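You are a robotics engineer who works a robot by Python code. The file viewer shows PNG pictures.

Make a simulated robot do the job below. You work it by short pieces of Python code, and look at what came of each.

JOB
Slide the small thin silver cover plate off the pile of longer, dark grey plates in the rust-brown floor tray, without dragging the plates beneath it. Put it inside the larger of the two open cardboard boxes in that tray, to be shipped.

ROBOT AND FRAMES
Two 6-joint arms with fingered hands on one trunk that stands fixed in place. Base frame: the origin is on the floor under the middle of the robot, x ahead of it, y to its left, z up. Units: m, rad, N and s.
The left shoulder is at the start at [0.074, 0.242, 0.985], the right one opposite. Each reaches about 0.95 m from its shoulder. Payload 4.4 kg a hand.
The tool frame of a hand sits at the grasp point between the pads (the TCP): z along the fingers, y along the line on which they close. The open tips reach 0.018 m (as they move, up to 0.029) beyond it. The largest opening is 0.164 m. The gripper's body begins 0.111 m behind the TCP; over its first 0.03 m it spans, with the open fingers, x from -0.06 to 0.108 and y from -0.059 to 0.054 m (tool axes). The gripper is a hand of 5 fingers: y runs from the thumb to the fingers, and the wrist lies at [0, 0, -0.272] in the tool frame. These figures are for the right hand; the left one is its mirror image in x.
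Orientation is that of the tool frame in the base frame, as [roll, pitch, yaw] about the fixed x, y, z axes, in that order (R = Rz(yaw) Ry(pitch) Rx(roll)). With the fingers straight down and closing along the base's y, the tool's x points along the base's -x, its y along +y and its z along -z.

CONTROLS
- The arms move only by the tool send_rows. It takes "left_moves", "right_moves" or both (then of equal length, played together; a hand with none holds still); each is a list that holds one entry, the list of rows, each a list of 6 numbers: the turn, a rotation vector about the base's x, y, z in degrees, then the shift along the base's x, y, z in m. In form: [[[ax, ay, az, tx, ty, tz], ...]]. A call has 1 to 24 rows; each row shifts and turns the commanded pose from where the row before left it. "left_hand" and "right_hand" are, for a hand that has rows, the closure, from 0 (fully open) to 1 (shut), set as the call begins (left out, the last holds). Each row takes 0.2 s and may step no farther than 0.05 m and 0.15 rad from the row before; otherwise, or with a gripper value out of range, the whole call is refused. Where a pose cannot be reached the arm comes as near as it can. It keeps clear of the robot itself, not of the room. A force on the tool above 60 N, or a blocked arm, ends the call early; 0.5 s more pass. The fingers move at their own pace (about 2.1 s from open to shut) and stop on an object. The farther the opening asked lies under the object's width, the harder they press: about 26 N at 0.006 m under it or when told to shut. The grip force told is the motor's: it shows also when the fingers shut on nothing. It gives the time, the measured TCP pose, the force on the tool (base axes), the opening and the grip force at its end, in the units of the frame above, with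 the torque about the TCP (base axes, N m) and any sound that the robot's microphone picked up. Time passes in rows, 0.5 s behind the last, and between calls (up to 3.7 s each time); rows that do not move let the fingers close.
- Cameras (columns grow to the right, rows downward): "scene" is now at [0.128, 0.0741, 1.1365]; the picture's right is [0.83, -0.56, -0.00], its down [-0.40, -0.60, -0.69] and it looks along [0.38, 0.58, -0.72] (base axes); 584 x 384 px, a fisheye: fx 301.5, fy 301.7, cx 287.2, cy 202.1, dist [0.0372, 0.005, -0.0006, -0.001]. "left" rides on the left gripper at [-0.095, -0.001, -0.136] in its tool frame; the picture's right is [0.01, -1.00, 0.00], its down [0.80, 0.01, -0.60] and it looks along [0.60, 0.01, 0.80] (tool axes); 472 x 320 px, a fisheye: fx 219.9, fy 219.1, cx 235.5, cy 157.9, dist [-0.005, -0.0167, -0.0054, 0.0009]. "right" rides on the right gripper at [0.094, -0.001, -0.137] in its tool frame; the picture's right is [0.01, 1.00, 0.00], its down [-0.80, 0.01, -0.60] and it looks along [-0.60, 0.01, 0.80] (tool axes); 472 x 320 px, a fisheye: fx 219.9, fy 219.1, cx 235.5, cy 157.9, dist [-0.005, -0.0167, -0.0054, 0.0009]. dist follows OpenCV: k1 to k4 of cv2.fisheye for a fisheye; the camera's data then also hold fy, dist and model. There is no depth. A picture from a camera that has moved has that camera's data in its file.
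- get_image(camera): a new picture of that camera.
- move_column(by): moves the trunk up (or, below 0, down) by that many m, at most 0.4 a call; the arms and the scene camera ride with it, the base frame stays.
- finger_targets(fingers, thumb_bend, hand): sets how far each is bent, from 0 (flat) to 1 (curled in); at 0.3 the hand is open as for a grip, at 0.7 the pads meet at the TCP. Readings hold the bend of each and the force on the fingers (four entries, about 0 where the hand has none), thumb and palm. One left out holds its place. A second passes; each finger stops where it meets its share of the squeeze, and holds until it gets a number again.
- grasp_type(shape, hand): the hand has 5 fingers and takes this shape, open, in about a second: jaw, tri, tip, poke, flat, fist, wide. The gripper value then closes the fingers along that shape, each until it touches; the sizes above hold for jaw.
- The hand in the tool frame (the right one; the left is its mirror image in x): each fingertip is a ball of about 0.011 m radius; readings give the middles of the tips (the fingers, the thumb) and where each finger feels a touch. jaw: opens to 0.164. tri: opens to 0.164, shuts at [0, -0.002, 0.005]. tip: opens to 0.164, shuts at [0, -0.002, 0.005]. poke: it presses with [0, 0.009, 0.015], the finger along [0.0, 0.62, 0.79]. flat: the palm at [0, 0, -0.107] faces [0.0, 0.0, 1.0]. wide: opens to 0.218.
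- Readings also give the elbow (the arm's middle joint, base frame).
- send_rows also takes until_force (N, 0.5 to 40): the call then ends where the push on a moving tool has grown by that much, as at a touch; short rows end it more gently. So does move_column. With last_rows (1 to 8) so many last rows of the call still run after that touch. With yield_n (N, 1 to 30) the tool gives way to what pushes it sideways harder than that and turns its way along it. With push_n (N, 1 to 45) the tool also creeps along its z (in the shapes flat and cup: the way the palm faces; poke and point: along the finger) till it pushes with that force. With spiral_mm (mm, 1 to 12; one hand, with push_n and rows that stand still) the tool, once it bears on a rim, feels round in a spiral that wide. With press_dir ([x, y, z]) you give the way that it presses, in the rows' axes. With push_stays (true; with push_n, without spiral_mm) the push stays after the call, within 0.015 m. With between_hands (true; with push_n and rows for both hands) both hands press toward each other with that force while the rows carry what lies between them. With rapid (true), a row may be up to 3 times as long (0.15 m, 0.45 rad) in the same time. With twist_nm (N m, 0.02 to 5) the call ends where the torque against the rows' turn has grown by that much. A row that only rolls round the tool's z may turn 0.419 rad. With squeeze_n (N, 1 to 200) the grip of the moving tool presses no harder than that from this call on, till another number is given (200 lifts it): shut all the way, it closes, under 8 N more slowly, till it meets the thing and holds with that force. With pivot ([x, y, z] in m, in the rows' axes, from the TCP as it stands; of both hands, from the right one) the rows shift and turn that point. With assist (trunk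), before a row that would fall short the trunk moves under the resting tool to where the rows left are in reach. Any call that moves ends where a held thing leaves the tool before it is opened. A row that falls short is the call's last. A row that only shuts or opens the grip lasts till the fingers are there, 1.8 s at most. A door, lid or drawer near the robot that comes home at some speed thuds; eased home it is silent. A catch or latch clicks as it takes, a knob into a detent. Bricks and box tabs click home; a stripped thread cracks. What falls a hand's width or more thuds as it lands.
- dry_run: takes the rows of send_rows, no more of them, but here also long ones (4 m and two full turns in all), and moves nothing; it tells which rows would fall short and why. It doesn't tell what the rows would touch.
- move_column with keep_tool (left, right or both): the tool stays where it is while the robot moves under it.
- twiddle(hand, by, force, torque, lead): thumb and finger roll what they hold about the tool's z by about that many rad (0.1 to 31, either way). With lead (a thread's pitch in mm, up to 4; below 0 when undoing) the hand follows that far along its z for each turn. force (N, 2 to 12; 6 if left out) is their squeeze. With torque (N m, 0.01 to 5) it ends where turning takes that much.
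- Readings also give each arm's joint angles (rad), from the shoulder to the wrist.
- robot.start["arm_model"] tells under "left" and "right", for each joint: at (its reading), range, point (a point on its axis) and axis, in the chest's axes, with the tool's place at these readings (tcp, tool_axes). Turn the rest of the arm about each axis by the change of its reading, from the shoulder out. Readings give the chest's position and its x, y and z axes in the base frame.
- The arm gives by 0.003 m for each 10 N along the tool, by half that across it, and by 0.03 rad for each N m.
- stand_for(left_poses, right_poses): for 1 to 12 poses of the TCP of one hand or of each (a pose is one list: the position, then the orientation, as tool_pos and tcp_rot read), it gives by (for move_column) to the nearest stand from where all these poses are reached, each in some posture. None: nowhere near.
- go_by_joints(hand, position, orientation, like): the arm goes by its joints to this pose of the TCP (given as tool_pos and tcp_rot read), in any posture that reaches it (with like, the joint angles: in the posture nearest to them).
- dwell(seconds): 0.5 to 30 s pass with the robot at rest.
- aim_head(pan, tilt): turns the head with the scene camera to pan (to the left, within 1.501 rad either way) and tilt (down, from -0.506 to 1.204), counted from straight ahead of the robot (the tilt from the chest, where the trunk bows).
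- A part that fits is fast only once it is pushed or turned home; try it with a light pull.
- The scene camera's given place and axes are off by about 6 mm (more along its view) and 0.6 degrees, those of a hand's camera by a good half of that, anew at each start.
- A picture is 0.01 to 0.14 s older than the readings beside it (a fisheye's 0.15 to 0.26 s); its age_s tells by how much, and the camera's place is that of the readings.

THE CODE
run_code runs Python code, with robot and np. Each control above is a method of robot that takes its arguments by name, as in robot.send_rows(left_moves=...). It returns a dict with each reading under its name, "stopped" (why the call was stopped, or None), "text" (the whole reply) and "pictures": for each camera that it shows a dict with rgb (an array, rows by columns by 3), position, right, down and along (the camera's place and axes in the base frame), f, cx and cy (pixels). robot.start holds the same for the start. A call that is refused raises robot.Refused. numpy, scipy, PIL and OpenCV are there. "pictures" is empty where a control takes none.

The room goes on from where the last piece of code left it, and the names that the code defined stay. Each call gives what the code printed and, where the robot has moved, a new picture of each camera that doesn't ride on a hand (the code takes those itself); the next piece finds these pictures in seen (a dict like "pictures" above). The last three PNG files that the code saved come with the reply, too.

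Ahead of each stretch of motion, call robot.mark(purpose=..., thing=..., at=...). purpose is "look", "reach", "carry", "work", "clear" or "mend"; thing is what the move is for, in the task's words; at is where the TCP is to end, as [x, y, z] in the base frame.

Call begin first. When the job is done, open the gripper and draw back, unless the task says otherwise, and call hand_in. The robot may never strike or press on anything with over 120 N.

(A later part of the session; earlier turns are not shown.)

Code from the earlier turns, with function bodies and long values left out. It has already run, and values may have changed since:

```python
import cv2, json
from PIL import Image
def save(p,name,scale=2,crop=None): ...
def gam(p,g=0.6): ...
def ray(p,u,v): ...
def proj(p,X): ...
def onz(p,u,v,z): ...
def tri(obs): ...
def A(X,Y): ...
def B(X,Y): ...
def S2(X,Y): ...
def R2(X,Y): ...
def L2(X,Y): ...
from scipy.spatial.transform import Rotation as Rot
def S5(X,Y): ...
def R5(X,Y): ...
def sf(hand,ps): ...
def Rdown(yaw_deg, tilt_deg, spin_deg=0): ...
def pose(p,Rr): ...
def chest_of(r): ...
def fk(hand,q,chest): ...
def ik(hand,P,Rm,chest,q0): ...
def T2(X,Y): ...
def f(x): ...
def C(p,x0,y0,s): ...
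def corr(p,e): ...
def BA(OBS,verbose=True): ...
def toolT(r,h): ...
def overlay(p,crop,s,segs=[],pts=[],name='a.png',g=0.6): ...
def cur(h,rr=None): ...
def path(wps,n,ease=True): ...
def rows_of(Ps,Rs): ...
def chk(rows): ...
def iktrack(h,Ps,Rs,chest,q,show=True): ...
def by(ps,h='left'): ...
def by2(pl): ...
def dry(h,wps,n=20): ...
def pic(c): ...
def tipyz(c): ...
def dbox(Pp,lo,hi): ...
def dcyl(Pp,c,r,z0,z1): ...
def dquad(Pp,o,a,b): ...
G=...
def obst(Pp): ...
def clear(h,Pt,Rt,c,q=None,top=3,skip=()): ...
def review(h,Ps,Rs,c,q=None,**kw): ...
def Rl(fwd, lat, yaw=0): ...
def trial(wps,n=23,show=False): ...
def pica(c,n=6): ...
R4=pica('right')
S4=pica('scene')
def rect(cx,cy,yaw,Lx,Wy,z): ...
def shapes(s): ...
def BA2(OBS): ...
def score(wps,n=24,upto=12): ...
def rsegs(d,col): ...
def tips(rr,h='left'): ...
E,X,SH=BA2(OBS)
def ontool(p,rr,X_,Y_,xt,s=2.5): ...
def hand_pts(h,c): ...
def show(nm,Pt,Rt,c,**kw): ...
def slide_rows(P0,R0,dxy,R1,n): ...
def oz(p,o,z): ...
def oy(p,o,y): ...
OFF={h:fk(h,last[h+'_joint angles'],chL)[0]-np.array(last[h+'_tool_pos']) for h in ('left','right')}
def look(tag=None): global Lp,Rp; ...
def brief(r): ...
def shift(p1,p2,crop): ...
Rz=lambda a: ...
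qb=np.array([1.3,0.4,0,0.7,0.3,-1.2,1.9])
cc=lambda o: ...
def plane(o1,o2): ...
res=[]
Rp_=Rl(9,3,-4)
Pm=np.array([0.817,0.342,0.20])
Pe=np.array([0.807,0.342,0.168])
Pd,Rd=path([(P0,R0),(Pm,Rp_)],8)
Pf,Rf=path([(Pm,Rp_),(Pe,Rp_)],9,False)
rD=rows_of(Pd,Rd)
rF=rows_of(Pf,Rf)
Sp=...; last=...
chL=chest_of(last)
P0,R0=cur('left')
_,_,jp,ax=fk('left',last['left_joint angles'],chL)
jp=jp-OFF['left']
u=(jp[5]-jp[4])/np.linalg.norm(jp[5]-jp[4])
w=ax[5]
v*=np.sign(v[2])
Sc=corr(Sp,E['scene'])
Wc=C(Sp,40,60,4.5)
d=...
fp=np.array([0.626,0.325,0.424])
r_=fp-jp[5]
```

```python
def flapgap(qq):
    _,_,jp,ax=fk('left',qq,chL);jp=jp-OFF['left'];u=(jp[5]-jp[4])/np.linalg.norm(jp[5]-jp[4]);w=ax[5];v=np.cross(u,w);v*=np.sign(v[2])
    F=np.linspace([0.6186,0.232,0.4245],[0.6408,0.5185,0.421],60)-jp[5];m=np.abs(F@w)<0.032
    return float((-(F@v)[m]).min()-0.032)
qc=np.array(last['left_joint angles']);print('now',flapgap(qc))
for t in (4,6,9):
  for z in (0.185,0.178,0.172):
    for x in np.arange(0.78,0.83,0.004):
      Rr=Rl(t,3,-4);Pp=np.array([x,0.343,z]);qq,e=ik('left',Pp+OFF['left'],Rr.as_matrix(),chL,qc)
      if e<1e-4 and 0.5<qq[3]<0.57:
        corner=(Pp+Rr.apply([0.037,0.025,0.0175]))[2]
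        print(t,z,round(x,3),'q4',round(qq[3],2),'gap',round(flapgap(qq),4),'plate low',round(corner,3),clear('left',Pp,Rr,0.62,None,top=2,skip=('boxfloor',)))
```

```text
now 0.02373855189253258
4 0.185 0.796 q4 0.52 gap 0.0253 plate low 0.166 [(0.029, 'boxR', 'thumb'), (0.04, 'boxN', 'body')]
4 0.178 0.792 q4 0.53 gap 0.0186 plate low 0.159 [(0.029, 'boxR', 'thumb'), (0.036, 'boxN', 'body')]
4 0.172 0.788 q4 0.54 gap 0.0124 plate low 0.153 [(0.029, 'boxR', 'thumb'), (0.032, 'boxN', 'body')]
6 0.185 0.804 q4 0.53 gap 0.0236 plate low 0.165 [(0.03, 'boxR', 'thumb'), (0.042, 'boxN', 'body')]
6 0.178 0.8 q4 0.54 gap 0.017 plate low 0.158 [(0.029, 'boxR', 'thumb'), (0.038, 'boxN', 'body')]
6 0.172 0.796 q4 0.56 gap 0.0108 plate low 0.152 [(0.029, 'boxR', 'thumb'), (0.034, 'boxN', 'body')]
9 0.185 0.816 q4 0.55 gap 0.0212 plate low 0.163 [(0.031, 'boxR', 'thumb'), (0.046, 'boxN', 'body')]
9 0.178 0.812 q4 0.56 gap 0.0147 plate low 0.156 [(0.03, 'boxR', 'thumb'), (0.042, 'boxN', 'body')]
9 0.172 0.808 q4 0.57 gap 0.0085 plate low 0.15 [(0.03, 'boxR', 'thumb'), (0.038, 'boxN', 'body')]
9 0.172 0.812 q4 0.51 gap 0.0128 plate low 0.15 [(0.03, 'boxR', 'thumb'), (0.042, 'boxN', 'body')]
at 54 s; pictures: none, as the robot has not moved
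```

```python
Rr=Rl(6,3,-4);Pe=np.array([0.7965,0.343,0.170])
Pf,Rf=path([(P0,R0),(Pe,Rr)],8,False);qq=qc
for i in range(len(Pf)):
    qq,e=ik('left',Pf[i]+OFF['left'],Rf[i].as_matrix(),chL,qq);print(round(qq[3],2),round(flapgap(qq),4),end=' | ')
rF=rows_of(Pf,Rf);d=robot.dry_run(left_moves=[rF])['text'];print(d)
if 'every row' in d:
    last=robot.send_rows(left_moves=[rF],until_force=2.5);brief(last);print(flapgap(np.array(last['left_joint angles'])))
    Lp=pica('left');save(gam(Lp,.6),'a.png',2.5)
    Lcp=corr(Lp,E['left'])
```

```text
0.64 0.0259 | 0.63 0.0239 | 0.62 0.022 | 0.61 0.02 | 0.6 0.0181 | 0.58 0.0162 | 0.57 0.0144 | 0.55 0.0124 | 0.54 0.0107 | every row is in reach
left fingertips at the last pose, as now bent (base frame): [[0.845, 0.373, 0.172], [0.817, 0.375, 0.169], [0.789, 0.377, 0.166], [0.76, 0.38, 0.162], [0.798, 0.306, 0.166]]
t: 56.7
left_tool_pos: [0.8002, 0.3421, 0.1722]
left_tcp_rot: [3.09, 0.103, 3.064]
left_wrist_force: [-0.2, 0.0, -1.4]
left_wrist_torque: [0.02, 0.01, -0.03]
left_finger_gap: 0.0455
left_grasp_force: 20.4
left_shape: jaw
left_bend: [0.59, 0.59]
left_finger forces: [2.3, 4.9, 9.6, 0.1, 17.0, 0.0]
left_fingertips: [[-0.0426, 0.0324, 0.0066], [-0.0145, 0.0333, 0.0068], [0.0136, 0.0328, 0.0061], [0.0431, 0.0326, 0.0067], [0.0002, -0.0368, 0.0029]]
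left_touch: [[-0.0433, 0.0243, 0.0054], [-0.0139, 0.0246, 0.006], [0.014, 0.0249, 0.0057], -, [0.0, -0.0253, 0.0045]]
left_joint angles: [1.318, 0.449, 0.0, 0.524, 0.33, -1.258, 1.463]
left_elbow: [0.4499, 0.3072, 0.5432]
left joints allow a turn about the tool's z of: [4.363, -1.571]
0.013074763126483237
at 57 s; pictures: scene, a.png
```

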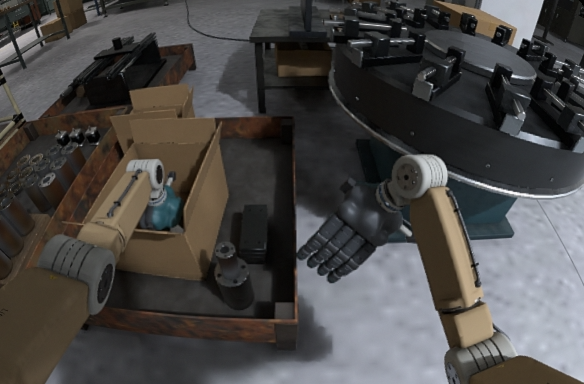

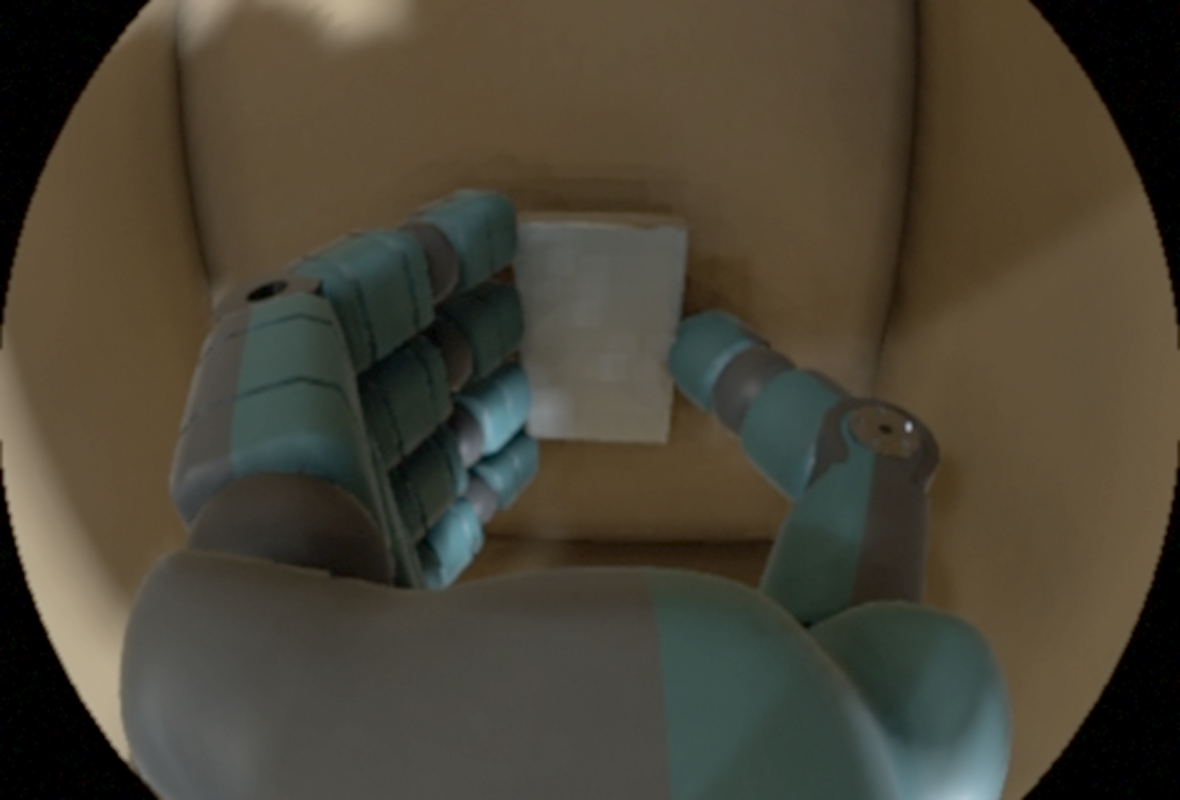

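```python
P0,R0=cur('left');OFF['left']=fk('left',last['left_joint angles'],chL)[0]-P0
Pu=np.array([0.825,0.36,0.42]);Ru=Rl(26,1,-3)
Pd,Rd=path([(P0,R0),(np.array([0.812,0.346,0.24]),Rl(10,2,-4)),(Pu,Ru)],9)
review('left',Pd,Rd,0.52,top=2,skip=('boxfloor',))
Pz=np.array([0.745,0.385,0.525]);Rz_=Rl(33,2,-3)
Pe_,Re_=path([(Pu,Ru),(np.array([0.80,0.375,0.495]),Rl(33,2,-3)),(Pz,Rz_)],6)
review('left',Pe_,Re_,np.clip(0.52-0.1*np.arange(7),0,1),top=2)
r1=[[0.]*6]*2+rows_of(Pd,Rd);r2=rows_of(Pe_,Re_);print(chk(r1),chk(r2))
d=robot.dry_run(left_moves=[r1+r2])['text'];print(d)
if 'every row' in d:
    robot.mark(purpose="clear",thing="silver cover plate in the larger box",at=[float(x) for x in Pz])
    last=robot.send_rows(left_moves=[r1],left_hand=0.52);brief(last)
    Lp=pica('left');save(gam(Lp,.6),'a.png',2.5)
```

```text
0 [0.8   0.342 0.172] [ 1.34  0.45  0.49  0.33 -1.25  1.45] 0.0 [(0.022, 'flapN', 'forearm'), (0.027, 'boxR', 'thumb')]
1 [0.803 0.343 0.187] [ 1.3   0.46  0.59  0.35 -1.31  1.47] 0.0 [(0.026, 'flapN', 'forearm'), (0.028, 'boxR', 'thumb')]
2 [0.808 0.344 0.21 ] [ 1.27  0.48  0.72  0.37 -1.37  1.49] 0.0 [(0.03, 'boxR', 'thumb'), (0.035, 'flapN', 'forearm')]
3 [0.812 0.346 0.241] [ 1.24  0.51  0.85  0.4  -1.44  1.52] 0.0 [(0.033, 'boxR', 'thumb'), (0.046, 'boxN', 'body')]
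4 [0.816 0.348 0.277] [ 1.2   0.55  1.01  0.43 -1.5   1.56] 0.0 [(0.036, 'boxR', 'thumb'), (0.044, 'flapR', 'thumb')]
5 [0.82  0.351 0.314] [ 1.17  0.59  1.14  0.47 -1.55  1.6 ] 0.0 [(0.039, 'boxR', 'thumb'), (0.039, 'flapR', 'thumb')]
6 [0.822 0.354 0.35 ] [ 1.16  0.63  1.25  0.51 -1.57  1.63] 0.0 [(0.05, 'flapR', 'thumb'), (0.053, 'boxR', 'thumb')]
7 [0.824 0.357 0.382] [ 1.15  0.67  1.33  0.55 -1.59  1.67] 0.0 [(0.06, 'flapR', 'thumb'), (0.071, 'boxR', 'thumb')]
8 [0.825 0.359 0.405] [ 1.14  0.7   1.38  0.58 -1.6   1.69] 0.0 [(0.069, 'flapR', 'thumb'), (0.084, 'boxR', 'thumb')]
9 [0.825 0.36  0.42 ] [ 1.14  0.72  1.42  0.6  -1.61  1.71] 0.0 [(0.074, 'flapR', 'thumb'), (0.093, 'boxR', 'thumb')]
0 [0.825 0.36  0.42 ] [ 1.14  0.72  1.42  0.6  -1.61  1.71] 0.0 [(0.074, 'flapR', 'thumb'), (0.093, 'boxR', 'thumb')]
1 [0.824 0.363 0.437] [ 1.14  0.75  1.45  0.62 -1.62  1.72] 0.0 [(0.081, 'flapR', 'thumb'), (0.096, 'boxL', 'fing')]
2 [0.817 0.368 0.463] [ 1.13  0.8   1.53  0.66 -1.63  1.76] 0.0 [(0.088, 'flapR', 'thumb'), (0.103, 'boxL', 'fing')]
3 [0.804 0.374 0.489] [ 1.09  0.87  1.63  0.72 -1.62  1.82] 0.0 [(0.094, 'flapR', 'thumb'), (0.116, 'boxL', 'fing')]
4 [0.785 0.379 0.508] [ 1.05  0.94  1.72  0.79 -1.63  1.87] 0.0 [(0.1, 'flapR', 'thumb'), (0.119, 'flapN', 'fing')]
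5 [0.761 0.383 0.52 ] [ 1.01  1.03  1.8   0.87 -1.63  1.94] 0.0 [(0.103, 'flapR', 'thumb'), (0.106, 'flapN', 'fing')]
6 [0.745 0.385 0.525] [ 0.97  1.09  1.86  0.92 -1.62  1.99] 0.0 [(0.097, 'flapN', 'fing'), (0.106, 'flapR', 'thumb')]
(11, np.float64(0.0379), np.float64(0.059)) (6, np.float64(0.0299), np.float64(0.049))
every row is in reach
left fingertips at the last pose, as now bent (base frame): [[0.785, 0.416, 0.543], [0.761, 0.417, 0.528], [0.738, 0.419, 0.512], [0.713, 0.421, 0.496], [0.744, 0.348, 0.52]]
t: 61.0
left_tool_pos: [0.8246, 0.3613, 0.4185]
left_tcp_rot: [3.125, 0.456, 3.087]
left_wrist_force: [0.1, -0.5, 0.5]
left_wrist_torque: [0.01, -0.01, 0.02]
left_finger_gap: 0.078
left_grasp_force: 0.0
left_shape: jaw
left_bend: [0.51, 0.51]
left_finger forces: [0.0, 0.1, 0.1, 0.0, 0.0, 0.0]
left_fingertips: [[-0.0427, 0.0499, 0.0062], [-0.0146, 0.0494, 0.0052], [0.0145, 0.0496, 0.0057], [0.0438, 0.0502, 0.0059], [0.0, -0.0536, 0.0027]]
left_joint angles: [1.124, 0.723, 0.0, 1.443, 0.592, -1.602, 1.724]
left_elbow: [0.4014, 0.4088, 0.5385]
left joints allow a turn about the tool's z of: [4.712, -1.222]
at 61 s; pictures: scene, a.png
```

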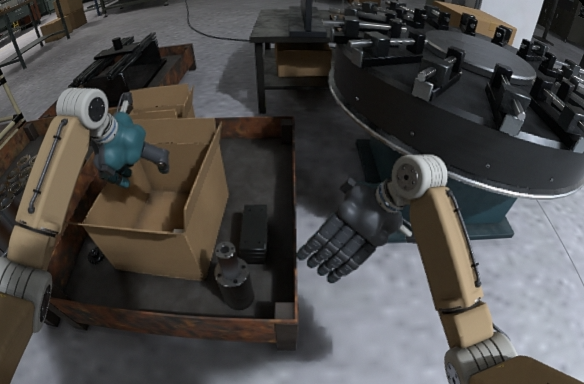

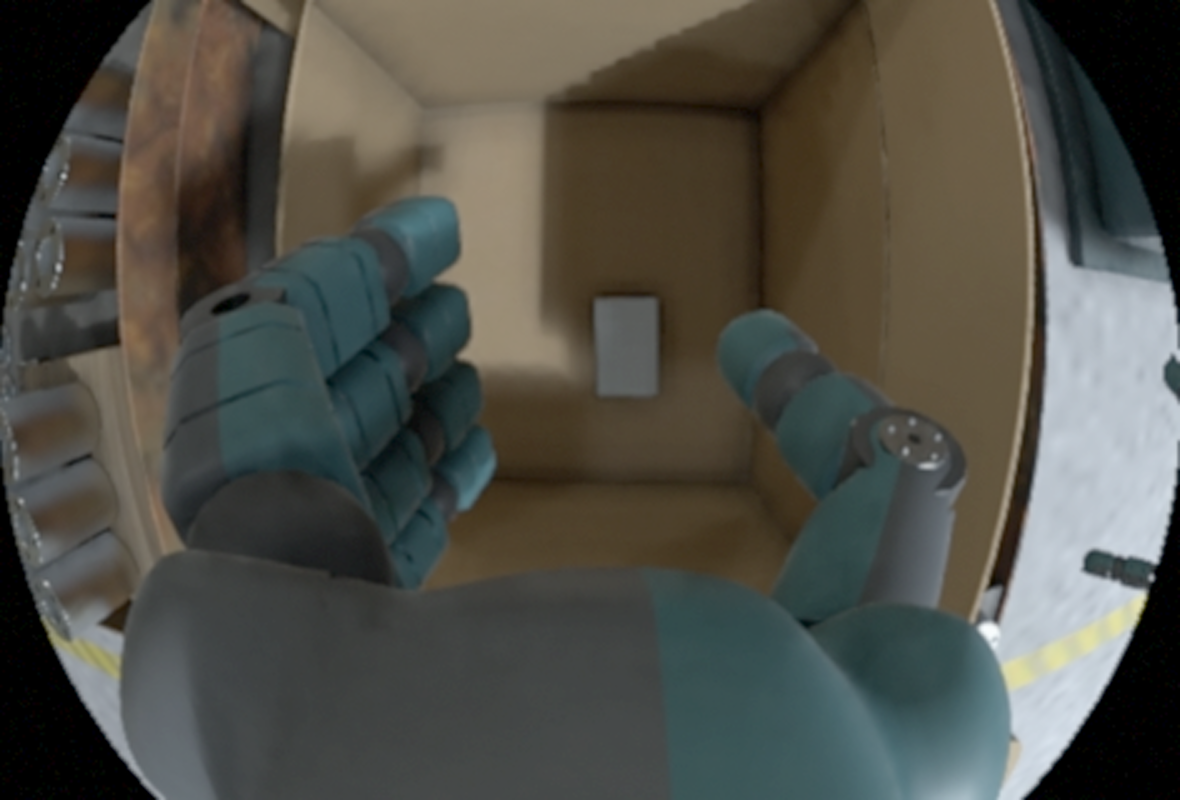

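```python
last=robot.send_rows(left_moves=[r2],left_hand=0.0);brief(last)
Lp=pica('left');Rp=pica('right');Sp=pica('scene')
save(gam(Lp,.6),'a.png',2.5)
a=np.hstack([gam(S4,.6)['rgb'][70:330,70:310],gam(Sp,.6)['rgb'][70:330,70:310]]);Image.fromarray(cv2.resize(a,None,fx=3,fy=3,interpolation=cv2.INTER_CUBIC)).save('b.png')
a=np.vstack([gam(R4,.6)['rgb'][115:185,185:305],gam(Rp,.6)['rgb'][115:185,185:305]]);Image.fromarray(cv2.resize(a,None,fx=8,fy=8,interpolation=cv2.INTER_CUBIC)).save('c.png')
for nm,crop in dict(pile_near=(236,243,272,268),shaft=(212,240,240,290),box=(165,240,215,285),tray=(270,295,305,335)).items(): print(nm,shift(S4,Sp,crop))
# size of the far box, for certainty about which is larger
for nm,o in dict(l=[S5(575,68),C(S4,0,0,2.5)(327,228)],r=[S5(795,212),C(S4,0,0,2.5)(472,212)],nl=[S5(462,138),C(S4,0,0,2.5)(277,293)],nr=[S5(700,297),C(S4,0,0,2.5)(440,276)]).items(): print(nm,tri([cc(x) for x in o]))
```

```text
t: 62.8
left_tool_pos: [0.7465, 0.3838, 0.5236]
left_tcp_rot: [3.095, 0.576, 3.068]
left_wrist_force: [-0.4, 0.4, -0.2]
left_wrist_torque: [-0.02, 0.01, 0.02]
left_finger_gap: 0.164
left_grasp_force: 0.0
left_shape: jaw
left_bend: [0.3, 0.25]
left_finger forces: [0.0, 0.1, 0.0, 0.0, 0.0, 0.0]
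left_fingertips: [[-0.0432, 0.094, 0.0072], [-0.014, 0.0938, 0.0069], [0.014, 0.0942, 0.0073], [0.0434, 0.0937, 0.0069], [-0.0001, -0.097, 0.0025]]
left_joint angles: [0.956, 1.084, 0.0, 1.874, 0.906, -1.618, 1.997]
left_elbow: [0.3377, 0.5146, 0.596]
left joints allow a turn about the tool's z of: [4.887, -0.873]
pile_near [0.6841 0.0519]
shaft [-0.152   0.0241]
box [-0.1599 -0.097 ]
tray [-0.0947  0.0734]
l (array([1.3255, 0.6315, 0.3985]), [0.002, 0.002])
r (array([1.3319, 0.3816, 0.3983]), [0.0017, 0.0017])
nl (array([1.1151, 0.6137, 0.4066]), [0.0003, 0.0003])
nr (array([1.146 , 0.3754, 0.3934]), [0.0005, 0.0005])
at 63 s; pictures: scene, a.png, b.png, c.png
```

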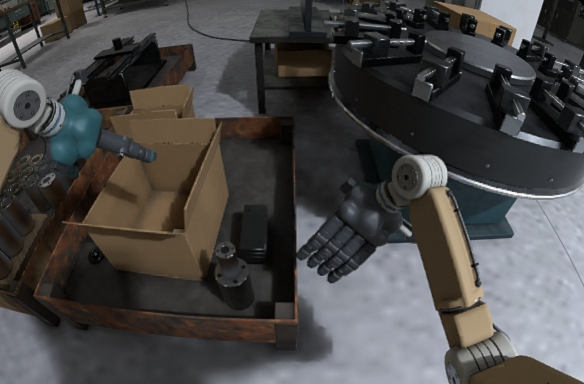

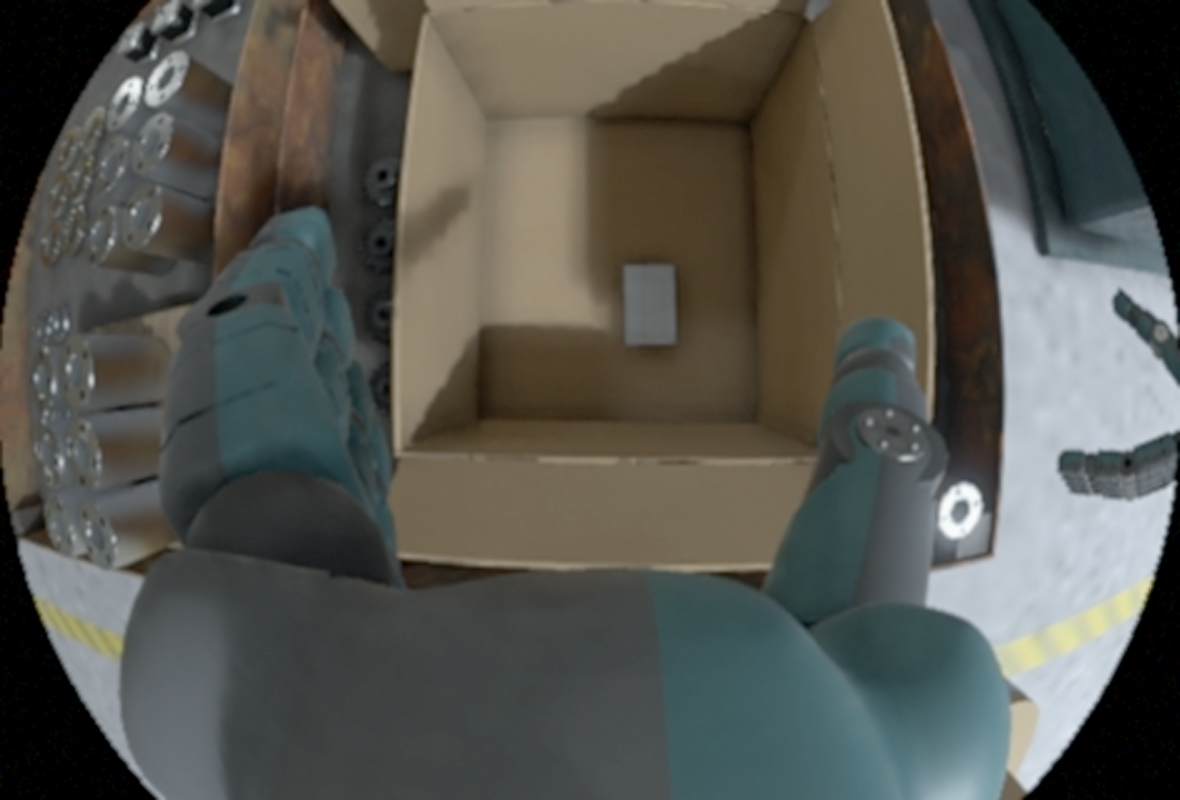

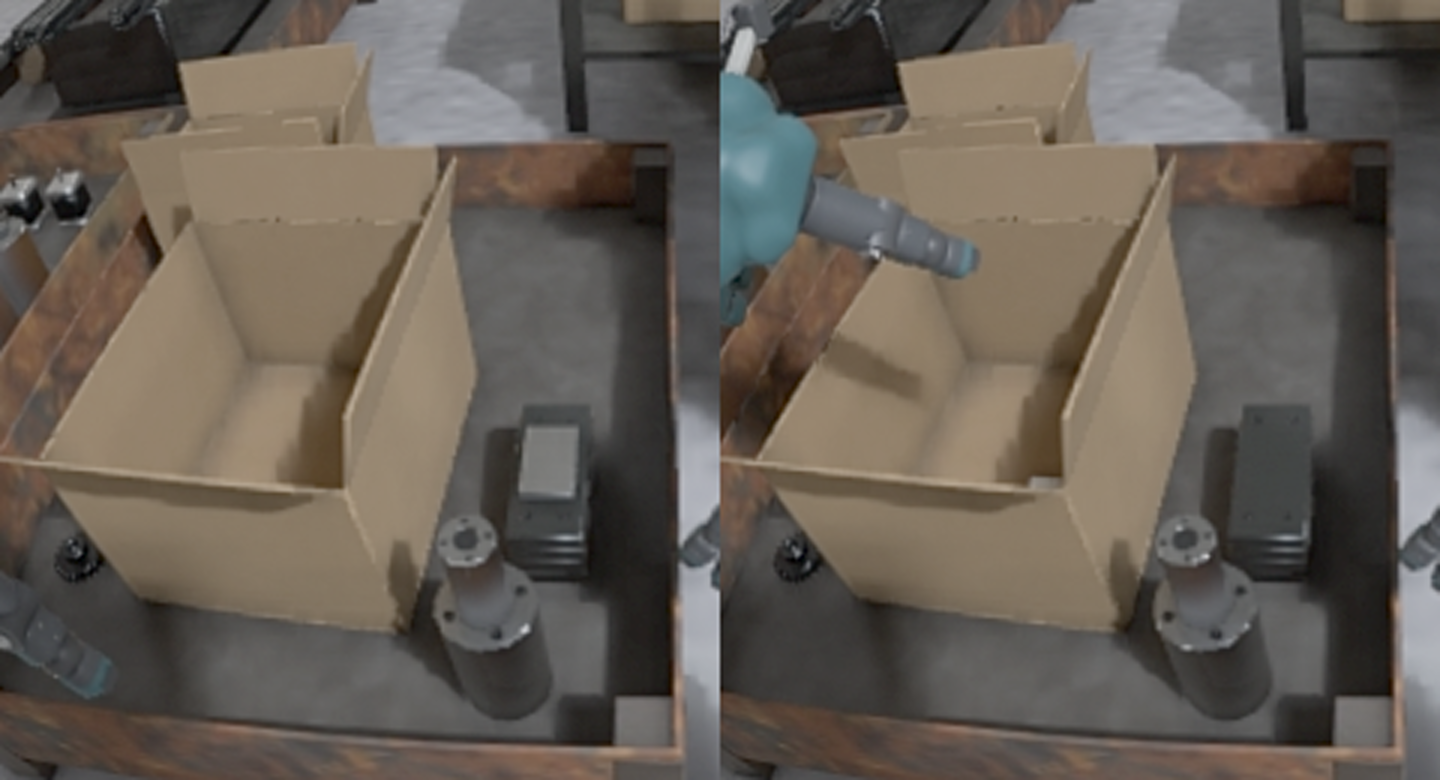

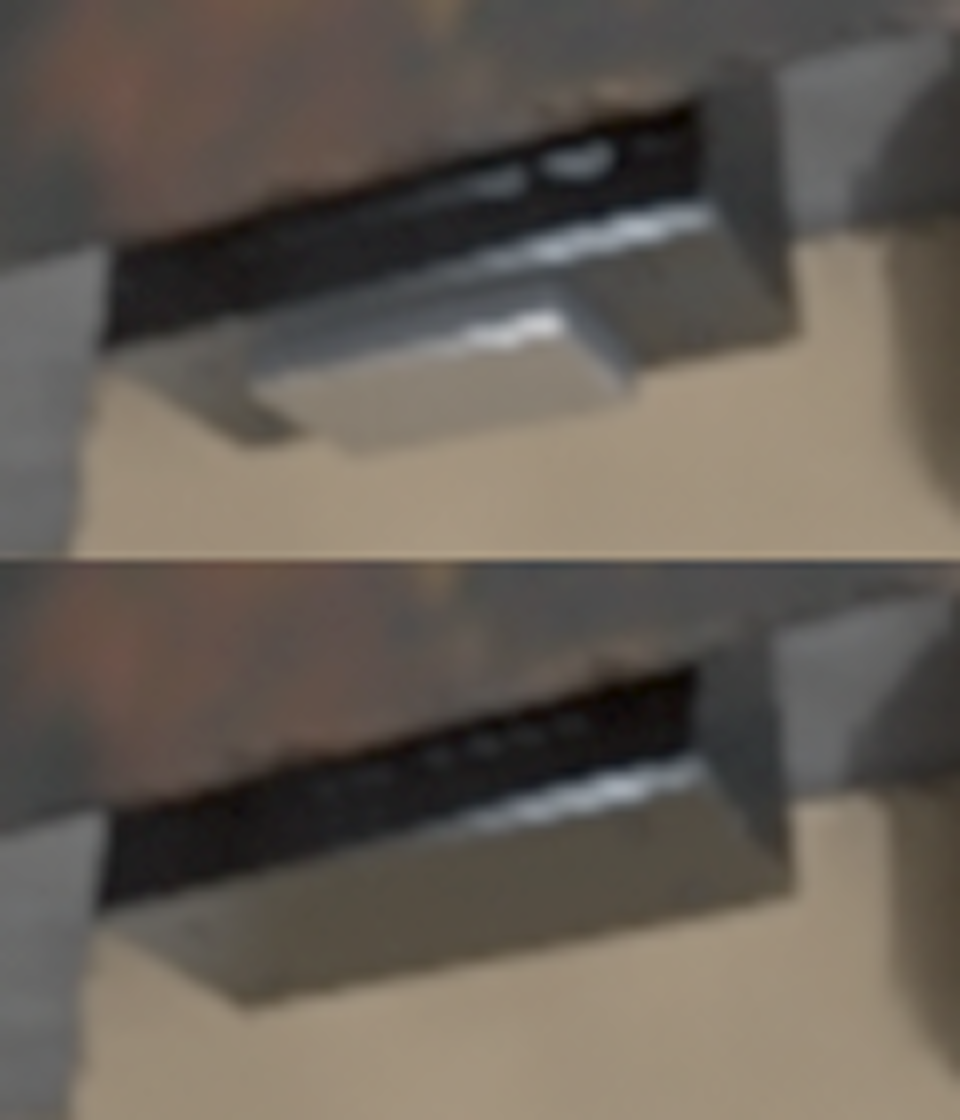

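Request:
hand_in()

```text
Handed in.
```

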